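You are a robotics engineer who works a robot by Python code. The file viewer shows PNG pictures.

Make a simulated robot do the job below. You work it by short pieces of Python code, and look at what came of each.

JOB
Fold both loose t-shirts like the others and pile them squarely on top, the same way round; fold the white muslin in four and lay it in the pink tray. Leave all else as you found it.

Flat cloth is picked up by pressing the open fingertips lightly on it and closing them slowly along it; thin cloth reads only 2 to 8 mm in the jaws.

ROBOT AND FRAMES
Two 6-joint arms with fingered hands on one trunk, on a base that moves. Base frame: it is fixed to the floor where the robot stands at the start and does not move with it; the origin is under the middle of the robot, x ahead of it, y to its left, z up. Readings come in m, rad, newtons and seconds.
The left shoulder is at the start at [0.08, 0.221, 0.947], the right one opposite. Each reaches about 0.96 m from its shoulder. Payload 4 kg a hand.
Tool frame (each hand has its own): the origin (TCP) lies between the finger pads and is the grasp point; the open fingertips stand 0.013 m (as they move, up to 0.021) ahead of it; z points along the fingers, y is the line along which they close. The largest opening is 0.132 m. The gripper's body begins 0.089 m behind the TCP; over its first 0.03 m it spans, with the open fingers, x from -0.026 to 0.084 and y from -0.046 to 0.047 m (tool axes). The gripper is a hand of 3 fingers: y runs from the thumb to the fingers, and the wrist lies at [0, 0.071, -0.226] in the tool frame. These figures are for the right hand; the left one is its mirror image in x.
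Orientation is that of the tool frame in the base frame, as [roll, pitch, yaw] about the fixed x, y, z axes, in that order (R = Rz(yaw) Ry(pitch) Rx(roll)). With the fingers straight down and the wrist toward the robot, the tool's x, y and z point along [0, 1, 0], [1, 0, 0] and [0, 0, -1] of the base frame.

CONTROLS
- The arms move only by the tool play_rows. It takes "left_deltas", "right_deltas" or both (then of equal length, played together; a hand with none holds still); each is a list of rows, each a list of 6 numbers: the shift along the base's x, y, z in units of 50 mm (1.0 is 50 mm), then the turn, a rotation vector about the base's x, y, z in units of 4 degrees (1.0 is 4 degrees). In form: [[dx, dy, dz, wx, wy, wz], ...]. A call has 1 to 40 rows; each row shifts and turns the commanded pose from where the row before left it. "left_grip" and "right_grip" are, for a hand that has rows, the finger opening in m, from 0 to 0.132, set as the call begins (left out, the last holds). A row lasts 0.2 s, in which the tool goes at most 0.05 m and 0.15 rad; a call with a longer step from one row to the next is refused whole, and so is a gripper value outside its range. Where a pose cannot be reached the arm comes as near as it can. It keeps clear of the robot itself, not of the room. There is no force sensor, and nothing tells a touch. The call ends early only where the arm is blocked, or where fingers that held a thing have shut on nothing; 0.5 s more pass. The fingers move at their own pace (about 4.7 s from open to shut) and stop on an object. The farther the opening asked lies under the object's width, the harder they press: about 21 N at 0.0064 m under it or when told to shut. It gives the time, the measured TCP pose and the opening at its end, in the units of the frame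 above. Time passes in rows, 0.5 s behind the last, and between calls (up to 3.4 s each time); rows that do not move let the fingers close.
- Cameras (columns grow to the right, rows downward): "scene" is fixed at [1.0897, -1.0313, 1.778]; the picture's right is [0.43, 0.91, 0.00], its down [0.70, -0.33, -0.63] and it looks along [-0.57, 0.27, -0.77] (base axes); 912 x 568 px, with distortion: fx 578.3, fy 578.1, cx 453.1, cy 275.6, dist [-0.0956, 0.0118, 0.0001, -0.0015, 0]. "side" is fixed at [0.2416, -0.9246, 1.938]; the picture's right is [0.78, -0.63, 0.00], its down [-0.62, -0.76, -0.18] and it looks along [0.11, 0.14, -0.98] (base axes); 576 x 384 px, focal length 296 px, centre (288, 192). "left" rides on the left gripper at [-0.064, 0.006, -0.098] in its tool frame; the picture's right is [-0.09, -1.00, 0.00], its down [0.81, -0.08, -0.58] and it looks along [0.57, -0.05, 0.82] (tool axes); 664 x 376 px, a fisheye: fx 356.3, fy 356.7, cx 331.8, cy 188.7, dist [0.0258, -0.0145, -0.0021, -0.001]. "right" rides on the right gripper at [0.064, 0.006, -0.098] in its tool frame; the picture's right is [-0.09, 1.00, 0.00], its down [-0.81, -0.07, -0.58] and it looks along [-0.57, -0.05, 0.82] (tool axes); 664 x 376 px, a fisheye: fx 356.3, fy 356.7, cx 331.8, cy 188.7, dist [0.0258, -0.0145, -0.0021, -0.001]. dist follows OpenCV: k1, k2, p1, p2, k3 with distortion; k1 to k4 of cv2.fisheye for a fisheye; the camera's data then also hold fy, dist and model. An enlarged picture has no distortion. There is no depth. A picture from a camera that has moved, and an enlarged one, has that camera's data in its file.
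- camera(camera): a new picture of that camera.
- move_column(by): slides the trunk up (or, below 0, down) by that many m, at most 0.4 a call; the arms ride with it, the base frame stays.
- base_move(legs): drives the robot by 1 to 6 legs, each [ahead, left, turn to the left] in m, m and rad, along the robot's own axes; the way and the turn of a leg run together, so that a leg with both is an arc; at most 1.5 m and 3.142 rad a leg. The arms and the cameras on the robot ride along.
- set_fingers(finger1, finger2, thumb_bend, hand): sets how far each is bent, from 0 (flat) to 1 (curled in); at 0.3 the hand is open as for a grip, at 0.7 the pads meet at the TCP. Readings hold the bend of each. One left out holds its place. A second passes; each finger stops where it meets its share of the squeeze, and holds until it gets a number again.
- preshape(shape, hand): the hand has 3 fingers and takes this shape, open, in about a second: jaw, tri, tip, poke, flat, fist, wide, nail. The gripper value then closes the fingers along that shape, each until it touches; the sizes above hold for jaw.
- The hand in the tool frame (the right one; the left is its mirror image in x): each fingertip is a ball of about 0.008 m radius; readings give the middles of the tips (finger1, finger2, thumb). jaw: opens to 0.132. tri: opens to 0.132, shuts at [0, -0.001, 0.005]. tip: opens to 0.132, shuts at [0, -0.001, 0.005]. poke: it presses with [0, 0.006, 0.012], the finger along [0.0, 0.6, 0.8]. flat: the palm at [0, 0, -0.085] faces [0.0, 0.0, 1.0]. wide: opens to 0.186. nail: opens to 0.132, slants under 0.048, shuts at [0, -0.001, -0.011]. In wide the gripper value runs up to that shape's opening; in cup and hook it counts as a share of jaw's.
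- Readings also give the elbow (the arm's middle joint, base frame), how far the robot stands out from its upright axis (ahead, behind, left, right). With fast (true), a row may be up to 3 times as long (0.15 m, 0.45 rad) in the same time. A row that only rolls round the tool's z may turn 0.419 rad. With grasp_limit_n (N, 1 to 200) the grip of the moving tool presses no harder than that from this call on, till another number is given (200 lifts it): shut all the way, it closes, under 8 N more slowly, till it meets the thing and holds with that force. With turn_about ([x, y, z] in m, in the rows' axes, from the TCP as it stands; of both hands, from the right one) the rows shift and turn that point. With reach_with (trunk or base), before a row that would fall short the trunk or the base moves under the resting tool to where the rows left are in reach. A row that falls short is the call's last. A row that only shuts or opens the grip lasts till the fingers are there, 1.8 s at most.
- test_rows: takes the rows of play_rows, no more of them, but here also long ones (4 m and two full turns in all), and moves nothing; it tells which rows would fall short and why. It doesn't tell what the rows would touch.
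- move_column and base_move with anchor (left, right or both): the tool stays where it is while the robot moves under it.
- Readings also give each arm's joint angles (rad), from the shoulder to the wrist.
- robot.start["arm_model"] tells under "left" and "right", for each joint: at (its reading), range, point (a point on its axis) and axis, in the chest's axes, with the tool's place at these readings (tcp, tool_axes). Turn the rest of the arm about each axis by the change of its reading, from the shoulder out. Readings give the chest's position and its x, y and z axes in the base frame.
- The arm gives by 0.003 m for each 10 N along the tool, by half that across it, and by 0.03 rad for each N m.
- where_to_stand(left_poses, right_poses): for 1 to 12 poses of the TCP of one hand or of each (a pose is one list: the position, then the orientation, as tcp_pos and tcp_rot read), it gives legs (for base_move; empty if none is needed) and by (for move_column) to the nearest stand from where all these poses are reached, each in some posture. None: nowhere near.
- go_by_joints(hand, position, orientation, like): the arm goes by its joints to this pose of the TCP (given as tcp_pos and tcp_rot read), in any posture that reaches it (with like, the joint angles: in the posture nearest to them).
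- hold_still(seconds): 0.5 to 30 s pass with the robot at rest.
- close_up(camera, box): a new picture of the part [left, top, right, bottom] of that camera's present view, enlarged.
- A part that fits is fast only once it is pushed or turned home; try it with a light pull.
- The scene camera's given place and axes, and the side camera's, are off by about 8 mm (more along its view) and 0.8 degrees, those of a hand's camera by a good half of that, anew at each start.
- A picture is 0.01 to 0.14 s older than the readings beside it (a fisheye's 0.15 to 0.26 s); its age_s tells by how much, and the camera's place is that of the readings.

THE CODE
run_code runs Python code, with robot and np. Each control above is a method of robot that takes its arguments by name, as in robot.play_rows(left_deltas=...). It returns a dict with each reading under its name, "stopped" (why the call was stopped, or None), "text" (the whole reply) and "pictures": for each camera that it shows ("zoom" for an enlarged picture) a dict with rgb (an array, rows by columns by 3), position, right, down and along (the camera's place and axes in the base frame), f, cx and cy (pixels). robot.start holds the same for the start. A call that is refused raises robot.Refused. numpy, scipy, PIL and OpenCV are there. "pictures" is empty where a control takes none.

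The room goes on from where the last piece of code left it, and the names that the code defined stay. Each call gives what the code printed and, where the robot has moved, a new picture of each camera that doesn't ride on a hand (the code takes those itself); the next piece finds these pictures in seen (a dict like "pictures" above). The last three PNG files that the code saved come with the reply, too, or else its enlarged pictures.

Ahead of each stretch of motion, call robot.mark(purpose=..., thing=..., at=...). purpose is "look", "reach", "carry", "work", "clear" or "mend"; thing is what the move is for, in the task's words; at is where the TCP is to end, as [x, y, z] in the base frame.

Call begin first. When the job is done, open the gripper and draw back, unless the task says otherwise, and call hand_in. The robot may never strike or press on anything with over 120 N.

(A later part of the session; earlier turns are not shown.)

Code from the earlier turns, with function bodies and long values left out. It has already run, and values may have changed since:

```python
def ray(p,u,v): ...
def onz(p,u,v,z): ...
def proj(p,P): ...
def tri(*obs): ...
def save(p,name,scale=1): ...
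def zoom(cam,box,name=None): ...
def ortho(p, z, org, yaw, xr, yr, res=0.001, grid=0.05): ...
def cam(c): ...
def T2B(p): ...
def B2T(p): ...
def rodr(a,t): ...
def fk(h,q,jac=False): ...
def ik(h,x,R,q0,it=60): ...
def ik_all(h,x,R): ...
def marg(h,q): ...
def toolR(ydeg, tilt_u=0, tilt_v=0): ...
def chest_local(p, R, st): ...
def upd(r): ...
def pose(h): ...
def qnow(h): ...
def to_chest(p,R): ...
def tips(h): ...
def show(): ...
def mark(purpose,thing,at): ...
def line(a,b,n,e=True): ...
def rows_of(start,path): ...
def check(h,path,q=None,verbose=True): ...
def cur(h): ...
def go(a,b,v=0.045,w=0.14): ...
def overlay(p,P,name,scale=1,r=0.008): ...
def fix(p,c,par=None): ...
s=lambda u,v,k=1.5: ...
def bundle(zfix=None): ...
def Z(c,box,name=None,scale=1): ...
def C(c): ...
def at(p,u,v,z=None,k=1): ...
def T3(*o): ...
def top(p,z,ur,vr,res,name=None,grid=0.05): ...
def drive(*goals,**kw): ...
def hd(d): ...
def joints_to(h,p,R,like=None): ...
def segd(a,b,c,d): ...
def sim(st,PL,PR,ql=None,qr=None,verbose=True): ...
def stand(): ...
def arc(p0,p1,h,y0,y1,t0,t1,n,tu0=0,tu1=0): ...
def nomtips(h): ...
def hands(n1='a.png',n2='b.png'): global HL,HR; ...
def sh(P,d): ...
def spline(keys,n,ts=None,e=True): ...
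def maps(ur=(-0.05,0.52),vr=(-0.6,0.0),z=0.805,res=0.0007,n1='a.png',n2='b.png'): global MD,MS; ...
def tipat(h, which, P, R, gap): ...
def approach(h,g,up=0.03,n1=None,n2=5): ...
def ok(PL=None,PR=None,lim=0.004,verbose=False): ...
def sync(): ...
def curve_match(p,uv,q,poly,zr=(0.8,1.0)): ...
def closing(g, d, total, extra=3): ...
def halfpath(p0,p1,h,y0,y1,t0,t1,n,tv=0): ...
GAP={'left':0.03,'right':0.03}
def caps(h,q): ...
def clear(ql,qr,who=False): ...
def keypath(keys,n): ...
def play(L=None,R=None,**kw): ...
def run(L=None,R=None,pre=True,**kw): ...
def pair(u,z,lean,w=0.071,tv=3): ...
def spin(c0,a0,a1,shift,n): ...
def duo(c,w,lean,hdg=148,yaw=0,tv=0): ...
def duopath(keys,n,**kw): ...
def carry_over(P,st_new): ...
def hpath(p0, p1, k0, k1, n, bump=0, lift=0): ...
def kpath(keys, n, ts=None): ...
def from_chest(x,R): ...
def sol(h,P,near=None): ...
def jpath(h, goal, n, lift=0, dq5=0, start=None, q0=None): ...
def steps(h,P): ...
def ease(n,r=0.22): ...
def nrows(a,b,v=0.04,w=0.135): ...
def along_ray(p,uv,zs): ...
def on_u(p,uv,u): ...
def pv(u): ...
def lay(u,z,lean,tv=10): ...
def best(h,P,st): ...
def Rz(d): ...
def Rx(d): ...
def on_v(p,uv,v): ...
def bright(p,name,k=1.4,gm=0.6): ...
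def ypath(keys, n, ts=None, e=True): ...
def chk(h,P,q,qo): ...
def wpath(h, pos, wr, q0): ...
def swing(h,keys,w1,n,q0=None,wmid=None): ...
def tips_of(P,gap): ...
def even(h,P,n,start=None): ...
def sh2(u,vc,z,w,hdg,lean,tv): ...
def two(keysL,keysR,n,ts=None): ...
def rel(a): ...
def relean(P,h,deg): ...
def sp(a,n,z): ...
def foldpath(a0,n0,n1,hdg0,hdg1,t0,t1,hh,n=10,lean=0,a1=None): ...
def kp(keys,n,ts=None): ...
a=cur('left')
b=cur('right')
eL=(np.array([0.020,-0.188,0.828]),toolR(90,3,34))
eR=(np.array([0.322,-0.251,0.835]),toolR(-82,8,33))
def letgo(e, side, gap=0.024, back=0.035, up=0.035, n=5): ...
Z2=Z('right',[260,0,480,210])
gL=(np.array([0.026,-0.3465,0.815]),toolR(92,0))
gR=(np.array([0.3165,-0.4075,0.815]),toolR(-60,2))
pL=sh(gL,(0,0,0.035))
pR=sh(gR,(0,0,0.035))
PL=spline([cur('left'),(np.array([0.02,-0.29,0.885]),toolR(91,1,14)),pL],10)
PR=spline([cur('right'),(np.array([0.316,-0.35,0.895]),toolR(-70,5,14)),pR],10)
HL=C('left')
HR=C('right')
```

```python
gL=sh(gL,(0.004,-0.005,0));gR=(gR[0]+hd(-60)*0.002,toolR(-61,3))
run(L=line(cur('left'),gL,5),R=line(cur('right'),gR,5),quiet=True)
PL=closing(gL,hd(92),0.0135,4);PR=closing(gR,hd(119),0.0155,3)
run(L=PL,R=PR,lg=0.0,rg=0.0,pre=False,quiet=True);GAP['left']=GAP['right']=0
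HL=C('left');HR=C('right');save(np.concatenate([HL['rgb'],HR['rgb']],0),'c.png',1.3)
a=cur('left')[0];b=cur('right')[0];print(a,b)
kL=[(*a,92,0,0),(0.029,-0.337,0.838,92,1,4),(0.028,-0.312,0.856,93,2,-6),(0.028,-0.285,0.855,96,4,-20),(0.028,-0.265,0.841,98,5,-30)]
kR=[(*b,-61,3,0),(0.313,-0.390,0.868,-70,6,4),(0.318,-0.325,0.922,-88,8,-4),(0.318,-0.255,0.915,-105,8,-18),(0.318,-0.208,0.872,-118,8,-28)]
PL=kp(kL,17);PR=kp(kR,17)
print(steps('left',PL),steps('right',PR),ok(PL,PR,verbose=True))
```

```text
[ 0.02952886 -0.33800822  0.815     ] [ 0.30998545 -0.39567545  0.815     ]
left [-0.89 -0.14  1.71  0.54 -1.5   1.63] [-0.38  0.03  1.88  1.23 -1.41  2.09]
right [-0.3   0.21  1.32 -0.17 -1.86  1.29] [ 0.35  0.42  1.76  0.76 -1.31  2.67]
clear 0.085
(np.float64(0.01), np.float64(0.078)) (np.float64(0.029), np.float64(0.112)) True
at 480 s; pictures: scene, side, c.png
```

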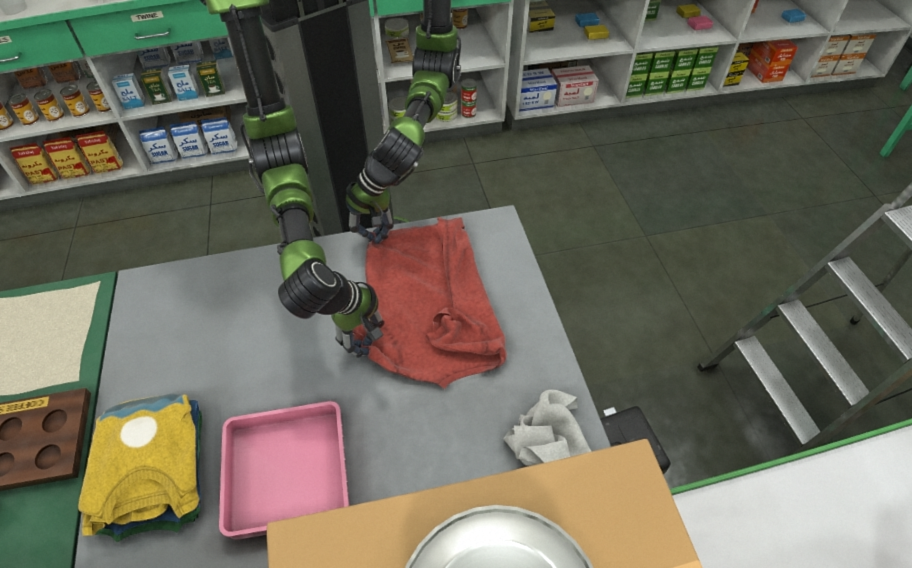

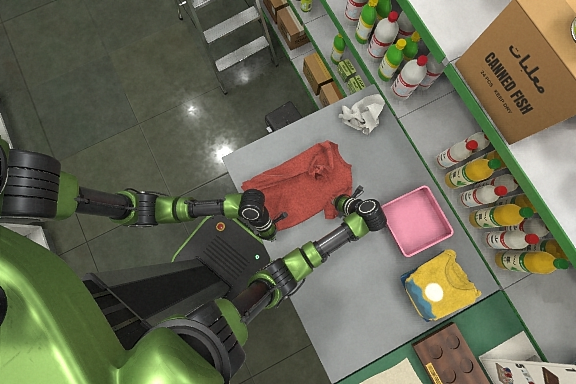

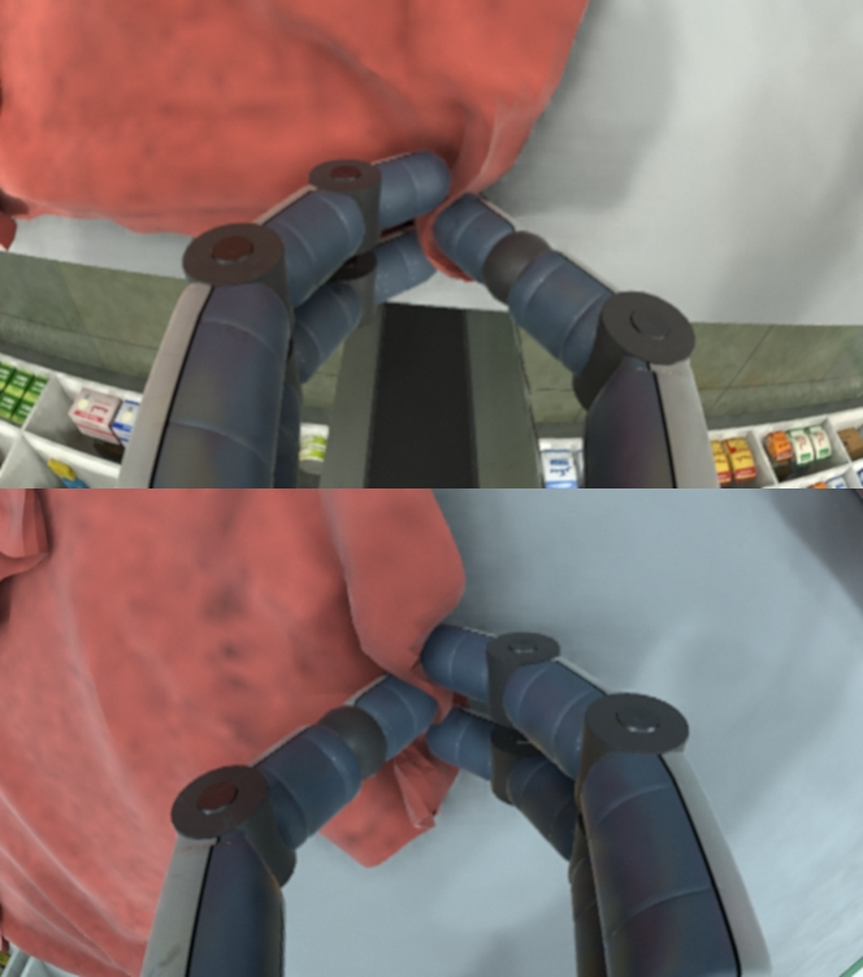

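```python
kL=[(*a,92,0,0),(0.029,-0.335,0.835,92,1,4),(0.028,-0.315,0.850,93,2,-6),(0.028,-0.293,0.850,96,4,-20),(0.028,-0.275,0.840,98,5,-30)]
kR=[(*b,-61,3,0),(0.314,-0.380,0.868,-70,6,4),(0.319,-0.322,0.910,-88,8,-4),(0.320,-0.262,0.905,-105,8,-18),(0.320,-0.220,0.873,-118,8,-28)]
PL=kp(kL,16);PR=kp(kR,16)
mark('work','red t-shirt',(0.32,-0.2,0.85))
run(L=PL,R=PR)
maps(ur=(-0.05,0.54),vr=(-0.56,0.04),z=0.81,res=0.0006);HL=C('left');HR=C('right');save(np.concatenate([HL['rgb'],HR['rgb']],0),'c.png',1.3)
```

```text
t 484.5 stopped None base [-0.307 -0.341] 24.6 chest z 1.4004
  left [ 0.0269 -0.2748  0.8403] y [-0.12  0.86 -0.5 ] z [ 0.08 -0.5  -0.86] gap 0.0 q [-0.41 -0.15  1.76  1.22 -1.47  1.64] tipz [0.8326 0.8331 0.8404]
  right [ 0.3182 -0.2196  0.874 ] y [-0.5  -0.8   0.35] z [ 0.13 -0.47 -0.87] gap 0.0 q [-0.28  0.39  1.38 -0.17 -1.33  2.65] tipz [0.8741 0.8677 0.8666]
at 485 s; pictures: scene, side, a.png, b.png, c.png
```

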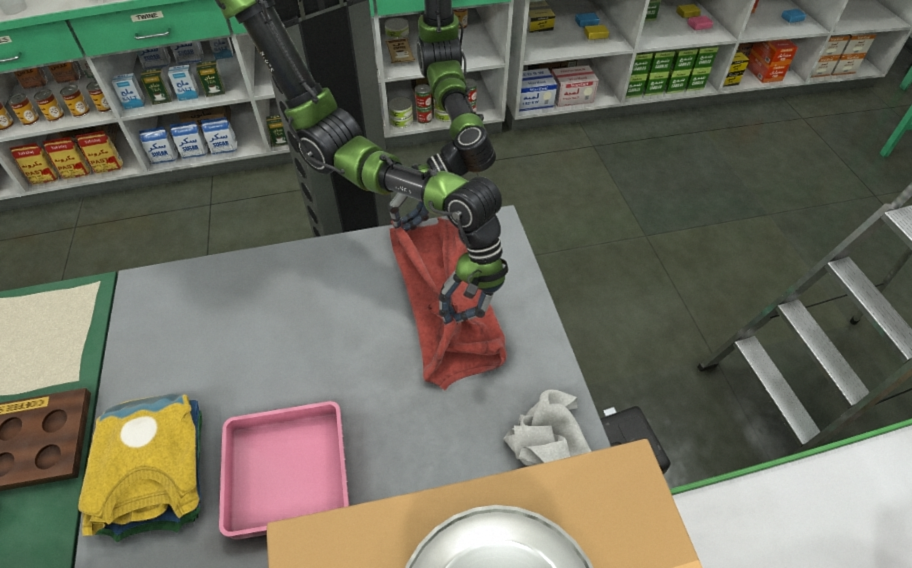

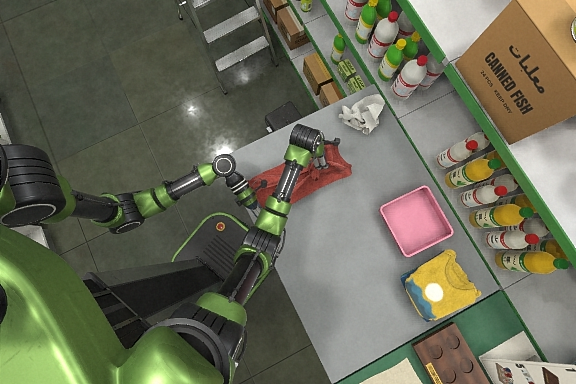

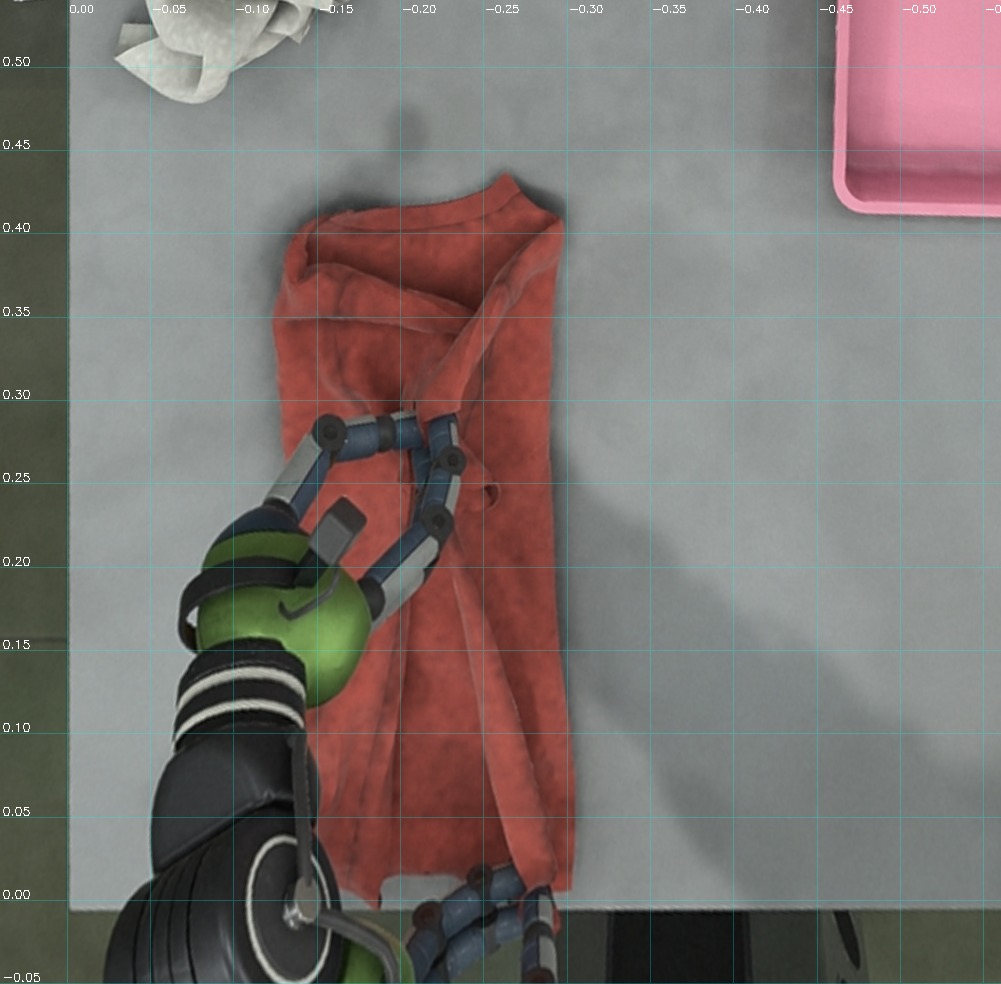

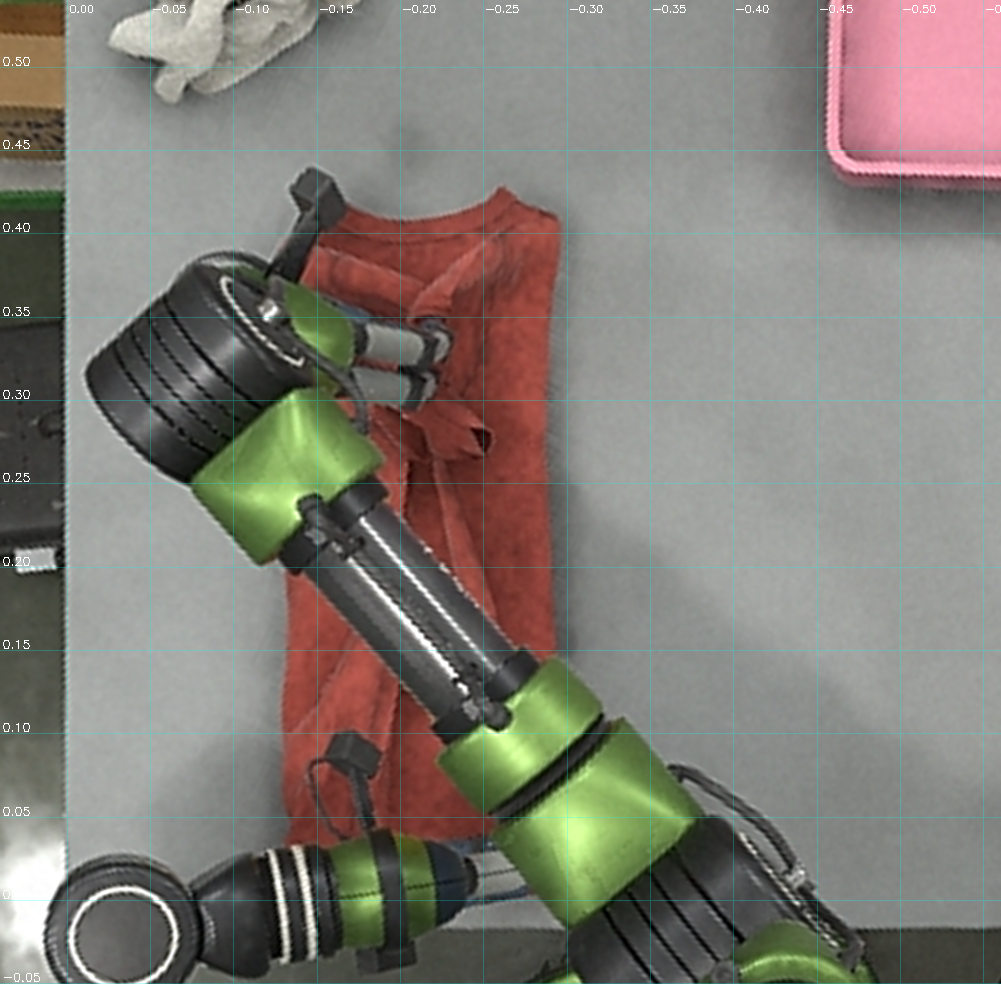

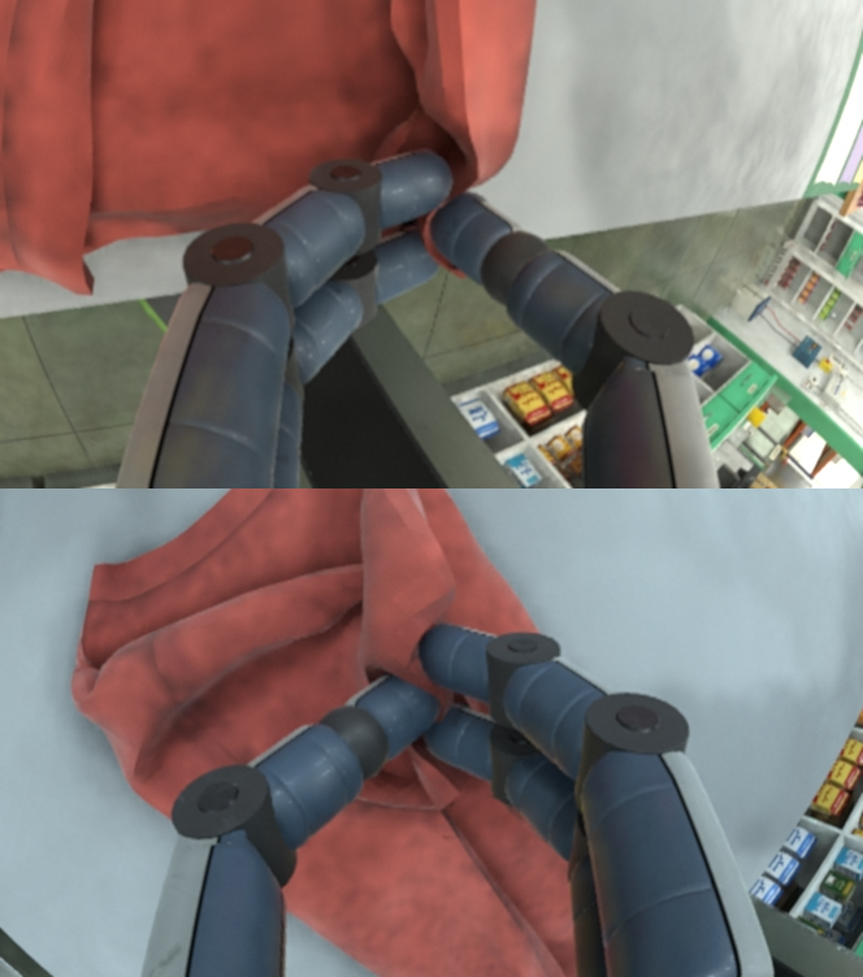

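```python
a=cur('left');b=cur('right')
eL=(np.array([0.028,-0.259,0.828]),toolR(98,5,-36));eR=(np.array([0.321,-0.207,0.851]),toolR(-120,8,-33))
run(L=line(a,eL,5),R=line(b,eR,5),quiet=True)
PL=letgo(eL,-1,back=0.04,up=0.03);PR=letgo(eR,1,back=0.04,up=0.035)
mark('clear','red t-shirt',PR[-1][0]);GAP['left']=GAP['right']=0.03
run(L=PL,R=PR,lg=0.028,rg=0.03)
maps(ur=(-0.05,0.54),vr=(-0.56,0.04),z=0.81,res=0.0006);HL=C('left');HR=C('right');save(np.concatenate([HL['rgb'],HR['rgb']],0),'c.png',1.3)
```

```text
t 489.3 stopped None base [-0.307 -0.341] 24.6 chest z 1.4004
  left [ 0.025  -0.2455  0.8981] y [-0.11  0.8  -0.59] z [ 0.08 -0.59 -0.8 ] gap 0.0297 q [-0.27 -0.14  1.87  1.34 -1.63  1.71] tipz [0.8813 0.8806 0.908 ]
  right [ 0.3086 -0.1937  0.9243] y [-0.53 -0.74  0.41] z [ 0.13 -0.55 -0.83] gap 0.0311 q [-0.36  0.47  1.38 -0.28 -1.48  2.72] tipz [0.9345 0.9247 0.9108]
at 489 s; pictures: scene, side, a.png, b.png, c.png
```

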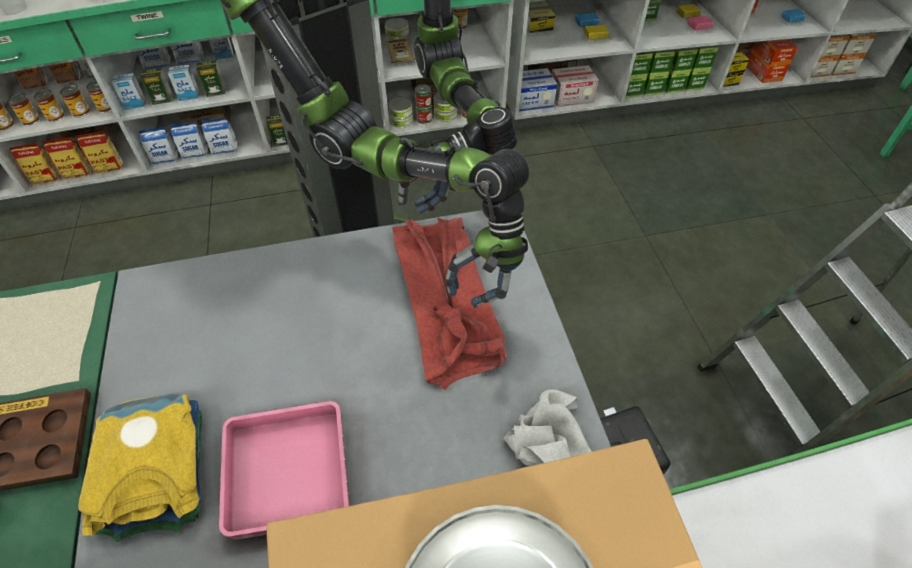

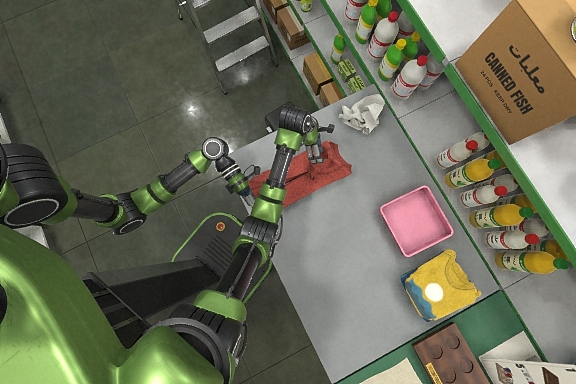

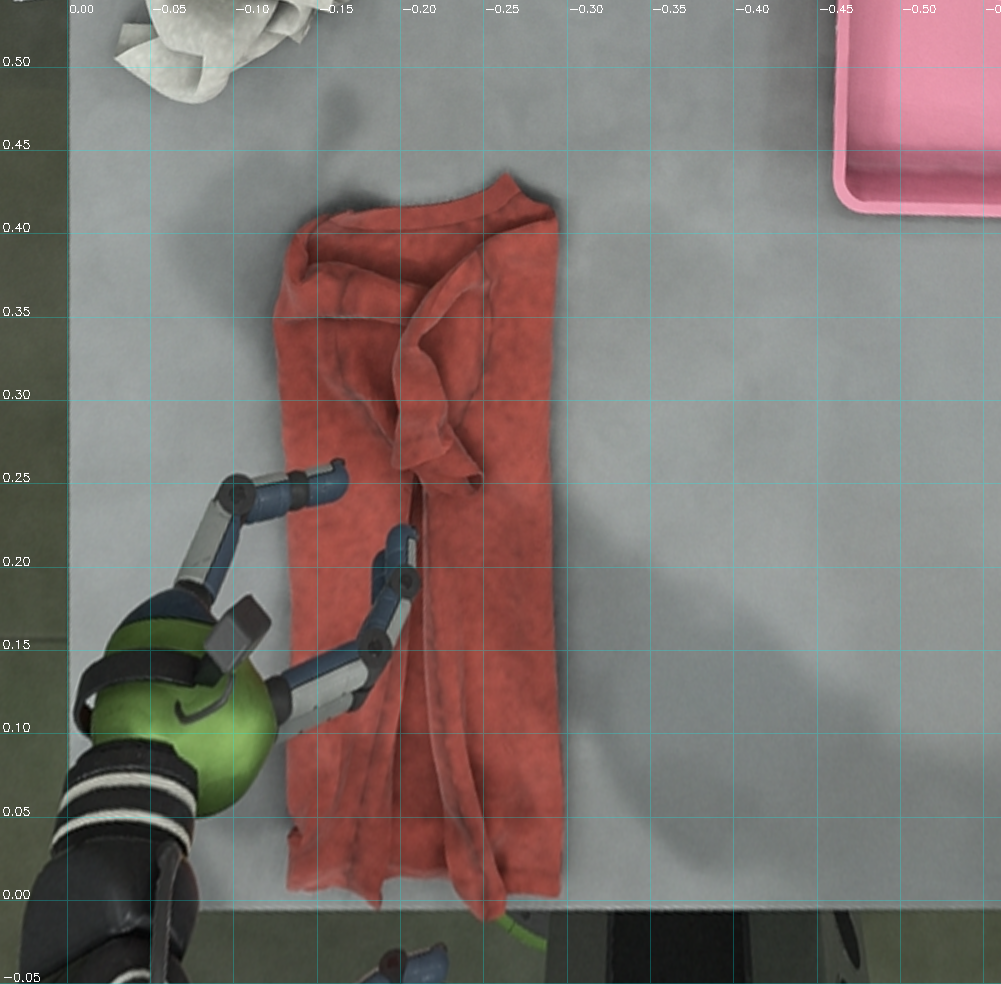

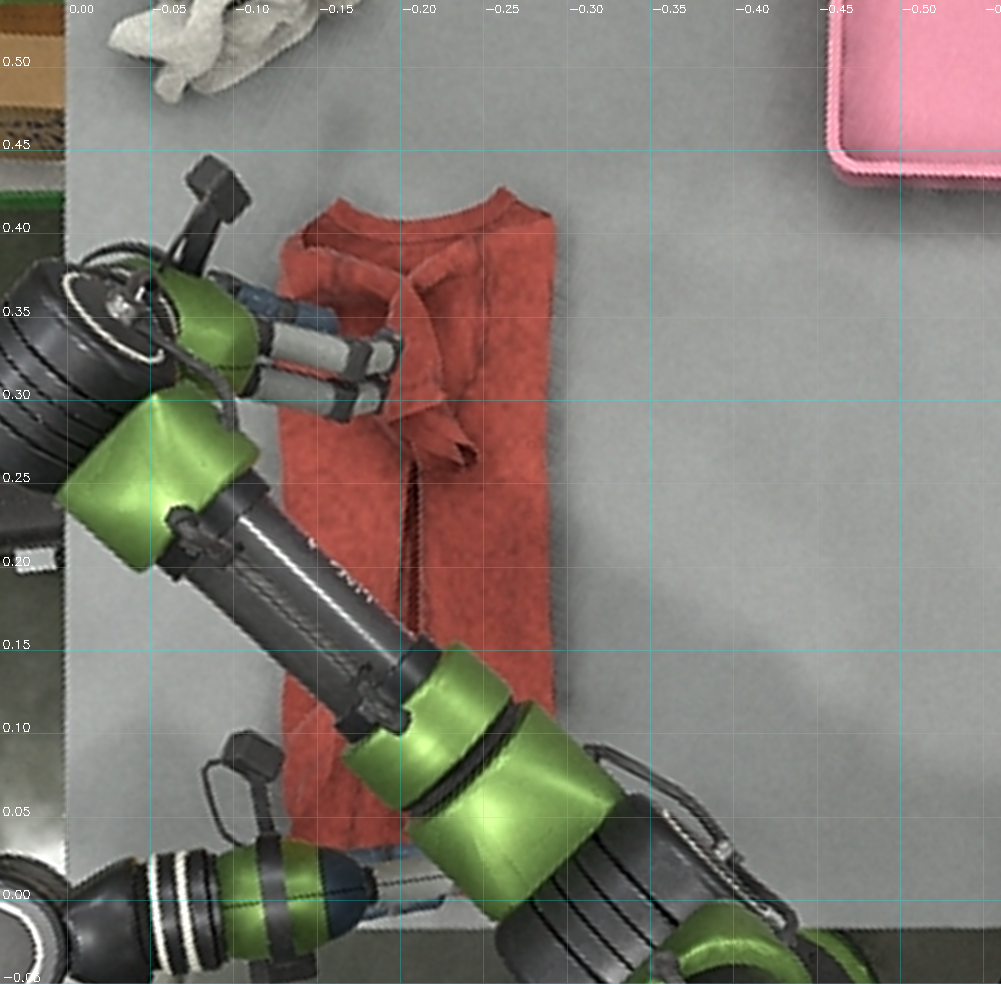

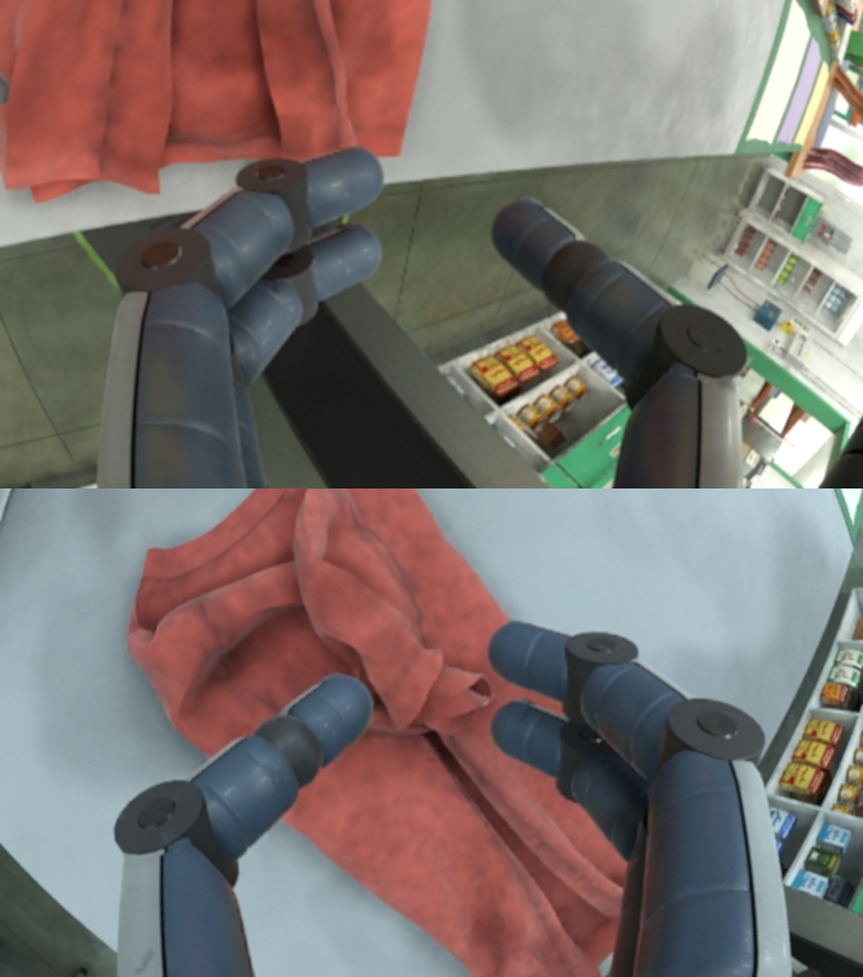

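```python
Z1=Z('scene',[415,290,520,390],'a.png',1.3);Z2=Z('right',[120,0,400,220]);bright(Z2,'b.png',1.4,1.1);Z3=Z('side',[295,135,360,190],'c.png',1.6)
```

```text
at 489 s; pictures: a.png, b.png, c.png
```

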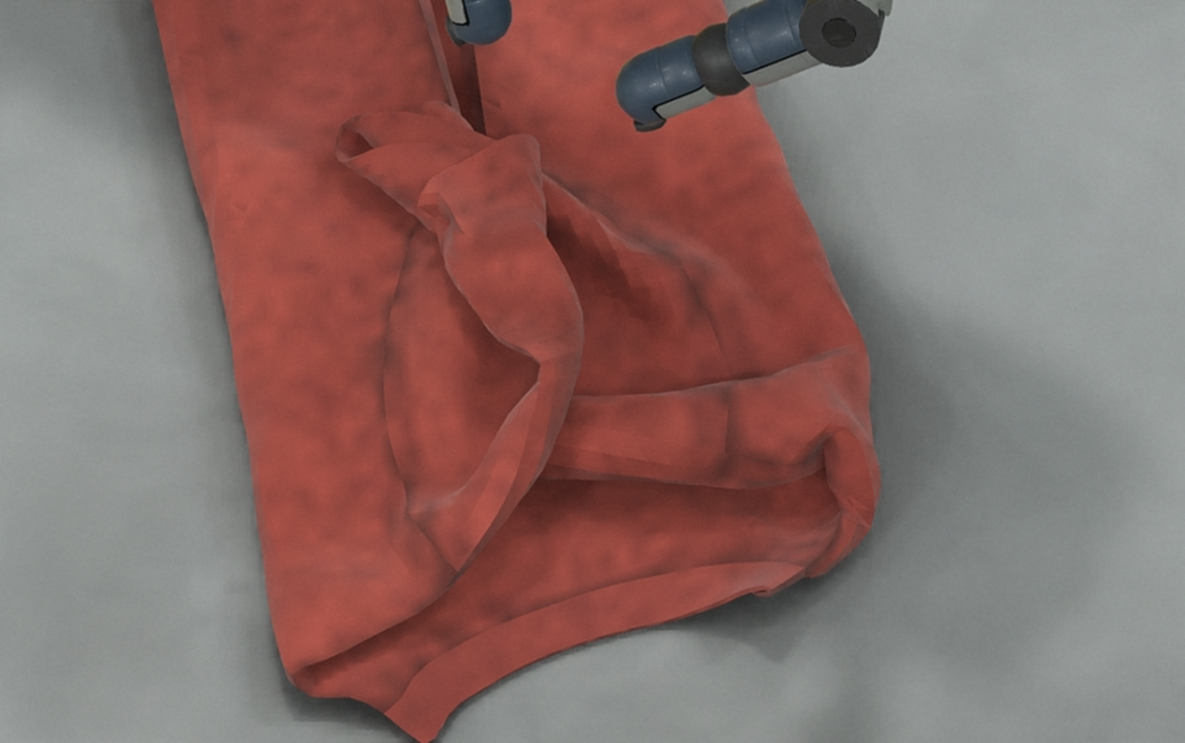

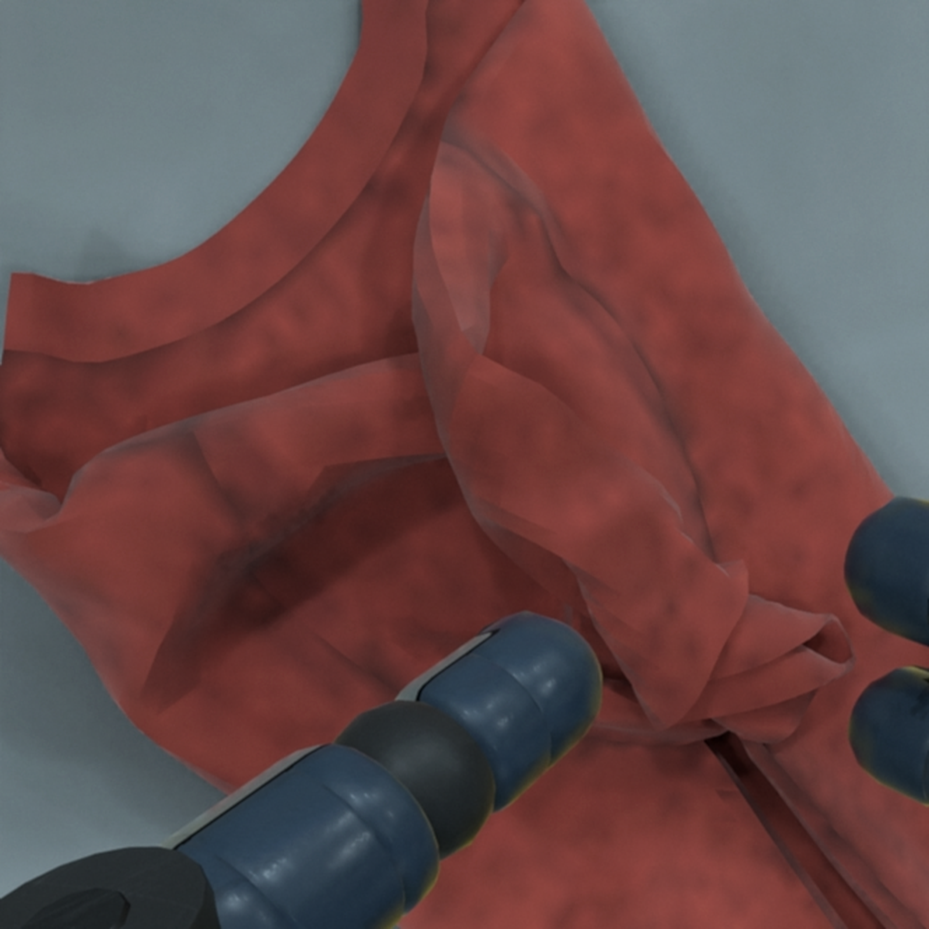

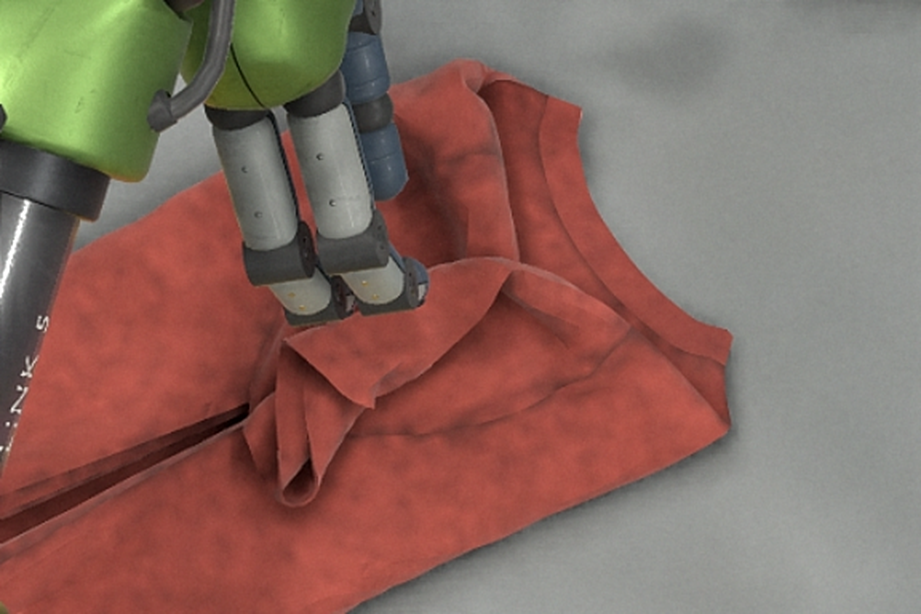

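```python
for nm,a,b,c in(('upper corner',(420,203),(745,562),(374,408)),('mid cuff',(538,140),(668,727),(285,340)),('kink',(540,362),(480,355),(512,272)),('lower corner',(337,155),(838,620),(300,505))):
    print(nm,T3((Z1,*s(*a,1.3)),(Z2,*s(*b,1.4)),(Z3,*s(*c,1.6))))
```

```text
upper corner (array([ 0.2972, -0.2345,  0.8419]), 0.0005)
mid cuff (array([ 0.2821, -0.1991,  0.8395]), 0.0006)
kink (array([ 0.3589, -0.2157,  0.8524]), 0.0005)
lower corner (array([ 0.2638, -0.2507,  0.8213]), 0.0026)
at 489 s; pictures: none, as the robot has not moved
```

```python
poly=[s(*x,1.6) for x in((355,437),(420,434),(480,422),(540,398),(600,362),(630,325))]
for uv in((405,260),(388,320),(386,400)): print('root',curve_match(Z1,s(*uv,1.3),Z3,poly,(0.79,0.87)))
poly=[s(*x,1.6) for x in((378,398),(410,380),(440,358),(470,327),(495,298),(512,272))]
for uv in((440,245),(462,295),(492,335)): print('edge',curve_match(Z1,s(*uv,1.3),Z3,poly,(0.79,0.87)))
poly=[s(*x,1.4) for x in((420,350),(440,440),(470,510),(520,570),(600,640),(668,727))]
for uv in((547,230),(578,300),(580,360)): print('fold',curve_match(Z1,s(*uv,1.3),Z2,poly,(0.79,0.87)))
```

```text
root (array([ 0.298 , -0.2393,  0.8179]), np.float64(0.0))
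root (array([ 0.318 , -0.2481,  0.8213]), np.float64(0.0))
root (array([ 0.3689, -0.2584,  0.865 ]), np.float64(0.0))
edge (array([ 0.3123, -0.2325,  0.8437]), np.float64(1.4))
edge (array([ 0.3207, -0.2284,  0.8309]), np.float64(0.0))
edge (array([ 0.3384, -0.2242,  0.8369]), np.float64(0.0))
fold (array([ 0.3058, -0.2018,  0.8315]), np.float64(0.1))
fold (array([ 0.33  , -0.199 ,  0.8325]), np.float64(0.0))
fold (array([ 0.3439, -0.2017,  0.8253]), np.float64(0.0))
at 489 s; pictures: none, as the robot has not moved
```

```python
Rs=toolR(-92,6,36);g=(np.array([0.311,-0.2215,0.843]),Rs)
a=cur('right')
PR=even('right',spline([a,(np.array([0.31,-0.232,0.895]),toolR(-102,7,8)),(np.array([0.311,-0.246,0.862]),toolR(-93,6,33)),sh(g,(0,-0.013,0.0005))],40,e=False),13)+line(sh(g,(0,-0.013,0.0005)),g,3)
print(steps('right',PR),ok(None,PR,verbose=True))
mark('mend','red t-shirt',g[0])
run(R=PR,rg=0.025)
Z1=Z('scene',[400,290,505,390],'a.png',1.3);Z2=Z('right',[220,40,460,260]);bright(Z2,'b.png',1.4,1.0)
```

```text
right [-0.34  0.14  1.34 -0.24 -1.46  1.51] [ 0.24  0.46  1.69  1.34 -1.26  2.7 ]
clear 0.076
(np.float64(0.015), np.float64(0.124)) True
t 492.8 stopped None base [-0.307 -0.341] 24.6 chest z 1.4004
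  left [ 0.0252 -0.246   0.898 ] y [-0.11  0.8  -0.59] z [ 0.08 -0.59 -0.8 ] gap 0.0297 q [-0.27 -0.14  1.86  1.34 -1.63  1.71] tipz [0.8812 0.8805 0.9079]
  right [ 0.3097 -0.2221  0.8429] y [-0.   -0.81 -0.59] z [ 0.1   0.59 -0.8 ] gap 0.0241 q [ 0.2   0.17  1.36  1.33 -1.26  1.52] tipz [0.8286 0.8267 0.8533]
at 493 s; pictures: scene, side, a.png, b.png
```

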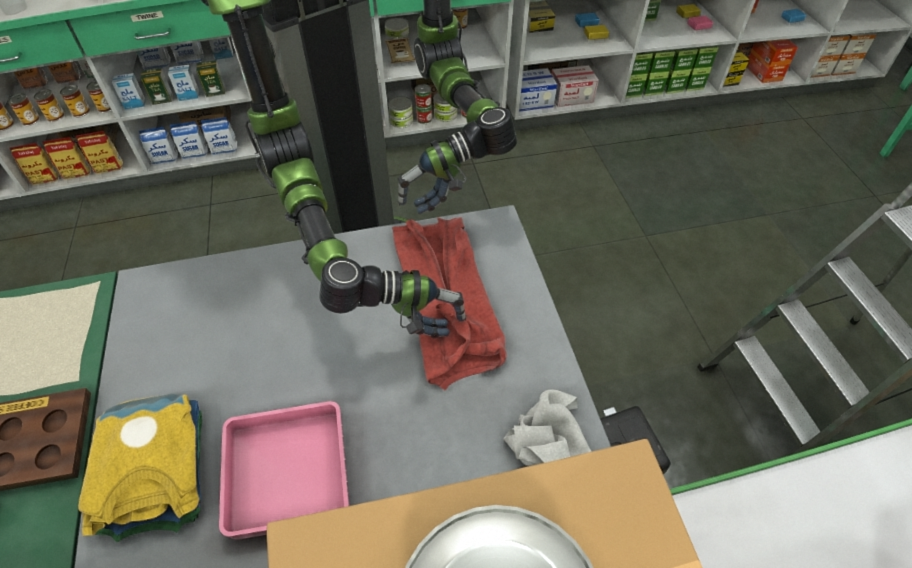

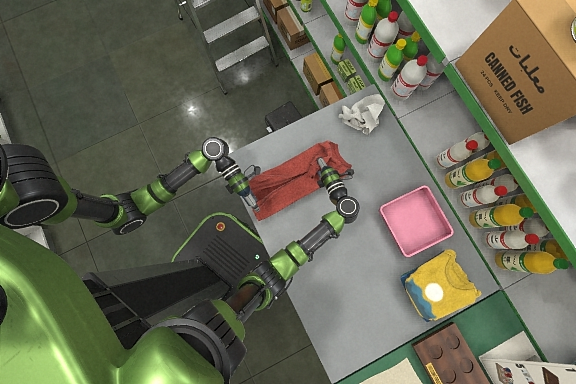

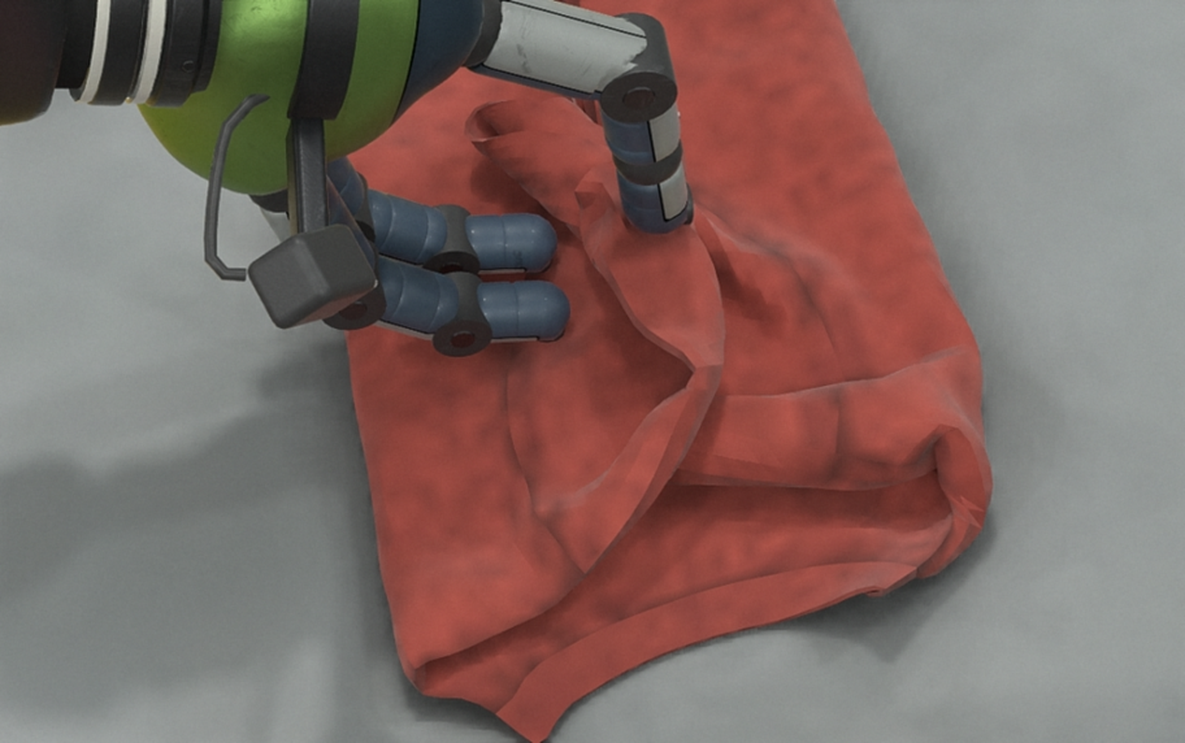

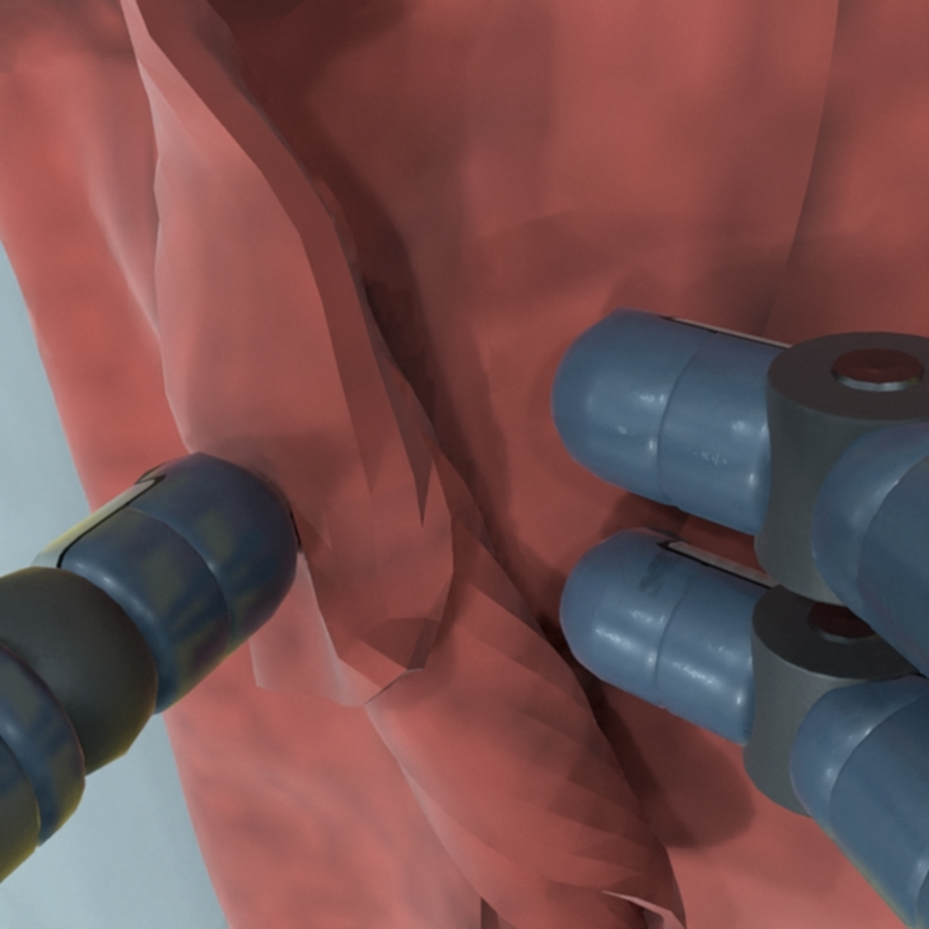

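```python
g=cur('right')
run(R=closing(g,-g[1][:,1],0.010,4),rg=0.0,pre=False,quiet=True);GAP['right']=0
b=cur('right')[0];print(b)
PR=kp([(*b,-92,6,36),(0.313,-0.196,0.862,-96,6,22),(0.316,-0.174,0.858,-102,6,2),(0.318,-0.162,0.842,-108,6,-18)],10)
run(R=PR)
Z1=Z('scene',[410,290,530,395],'a.png',1.3);Z2=Z('right',[160,0,520,300]);bright(Z2,'b.png',1.3,1.0);Z3=Z('side',[295,130,360,190],'c.png',1.6)
```

```text
[ 0.31102933 -0.2134241   0.84889737]
t 497.3 stopped None base [-0.307 -0.341] 24.6 chest z 1.4004
  left [ 0.0251 -0.2454  0.898 ] y [-0.11  0.8  -0.59] z [ 0.08 -0.59 -0.8 ] gap 0.0297 q [-0.27 -0.14  1.87  1.34 -1.63  1.71] tipz [0.8812 0.8805 0.9079]
  right [ 0.3171 -0.1621  0.8423] y [-0.32 -0.91  0.26] z [ 0.1  -0.31 -0.95] gap 0.0 q [-0.28  0.45  1.22  0.08 -1.21  2.51] tipz [0.8395 0.8354 0.8366]
at 497 s; pictures: scene, side, a.png, b.png, c.png
```

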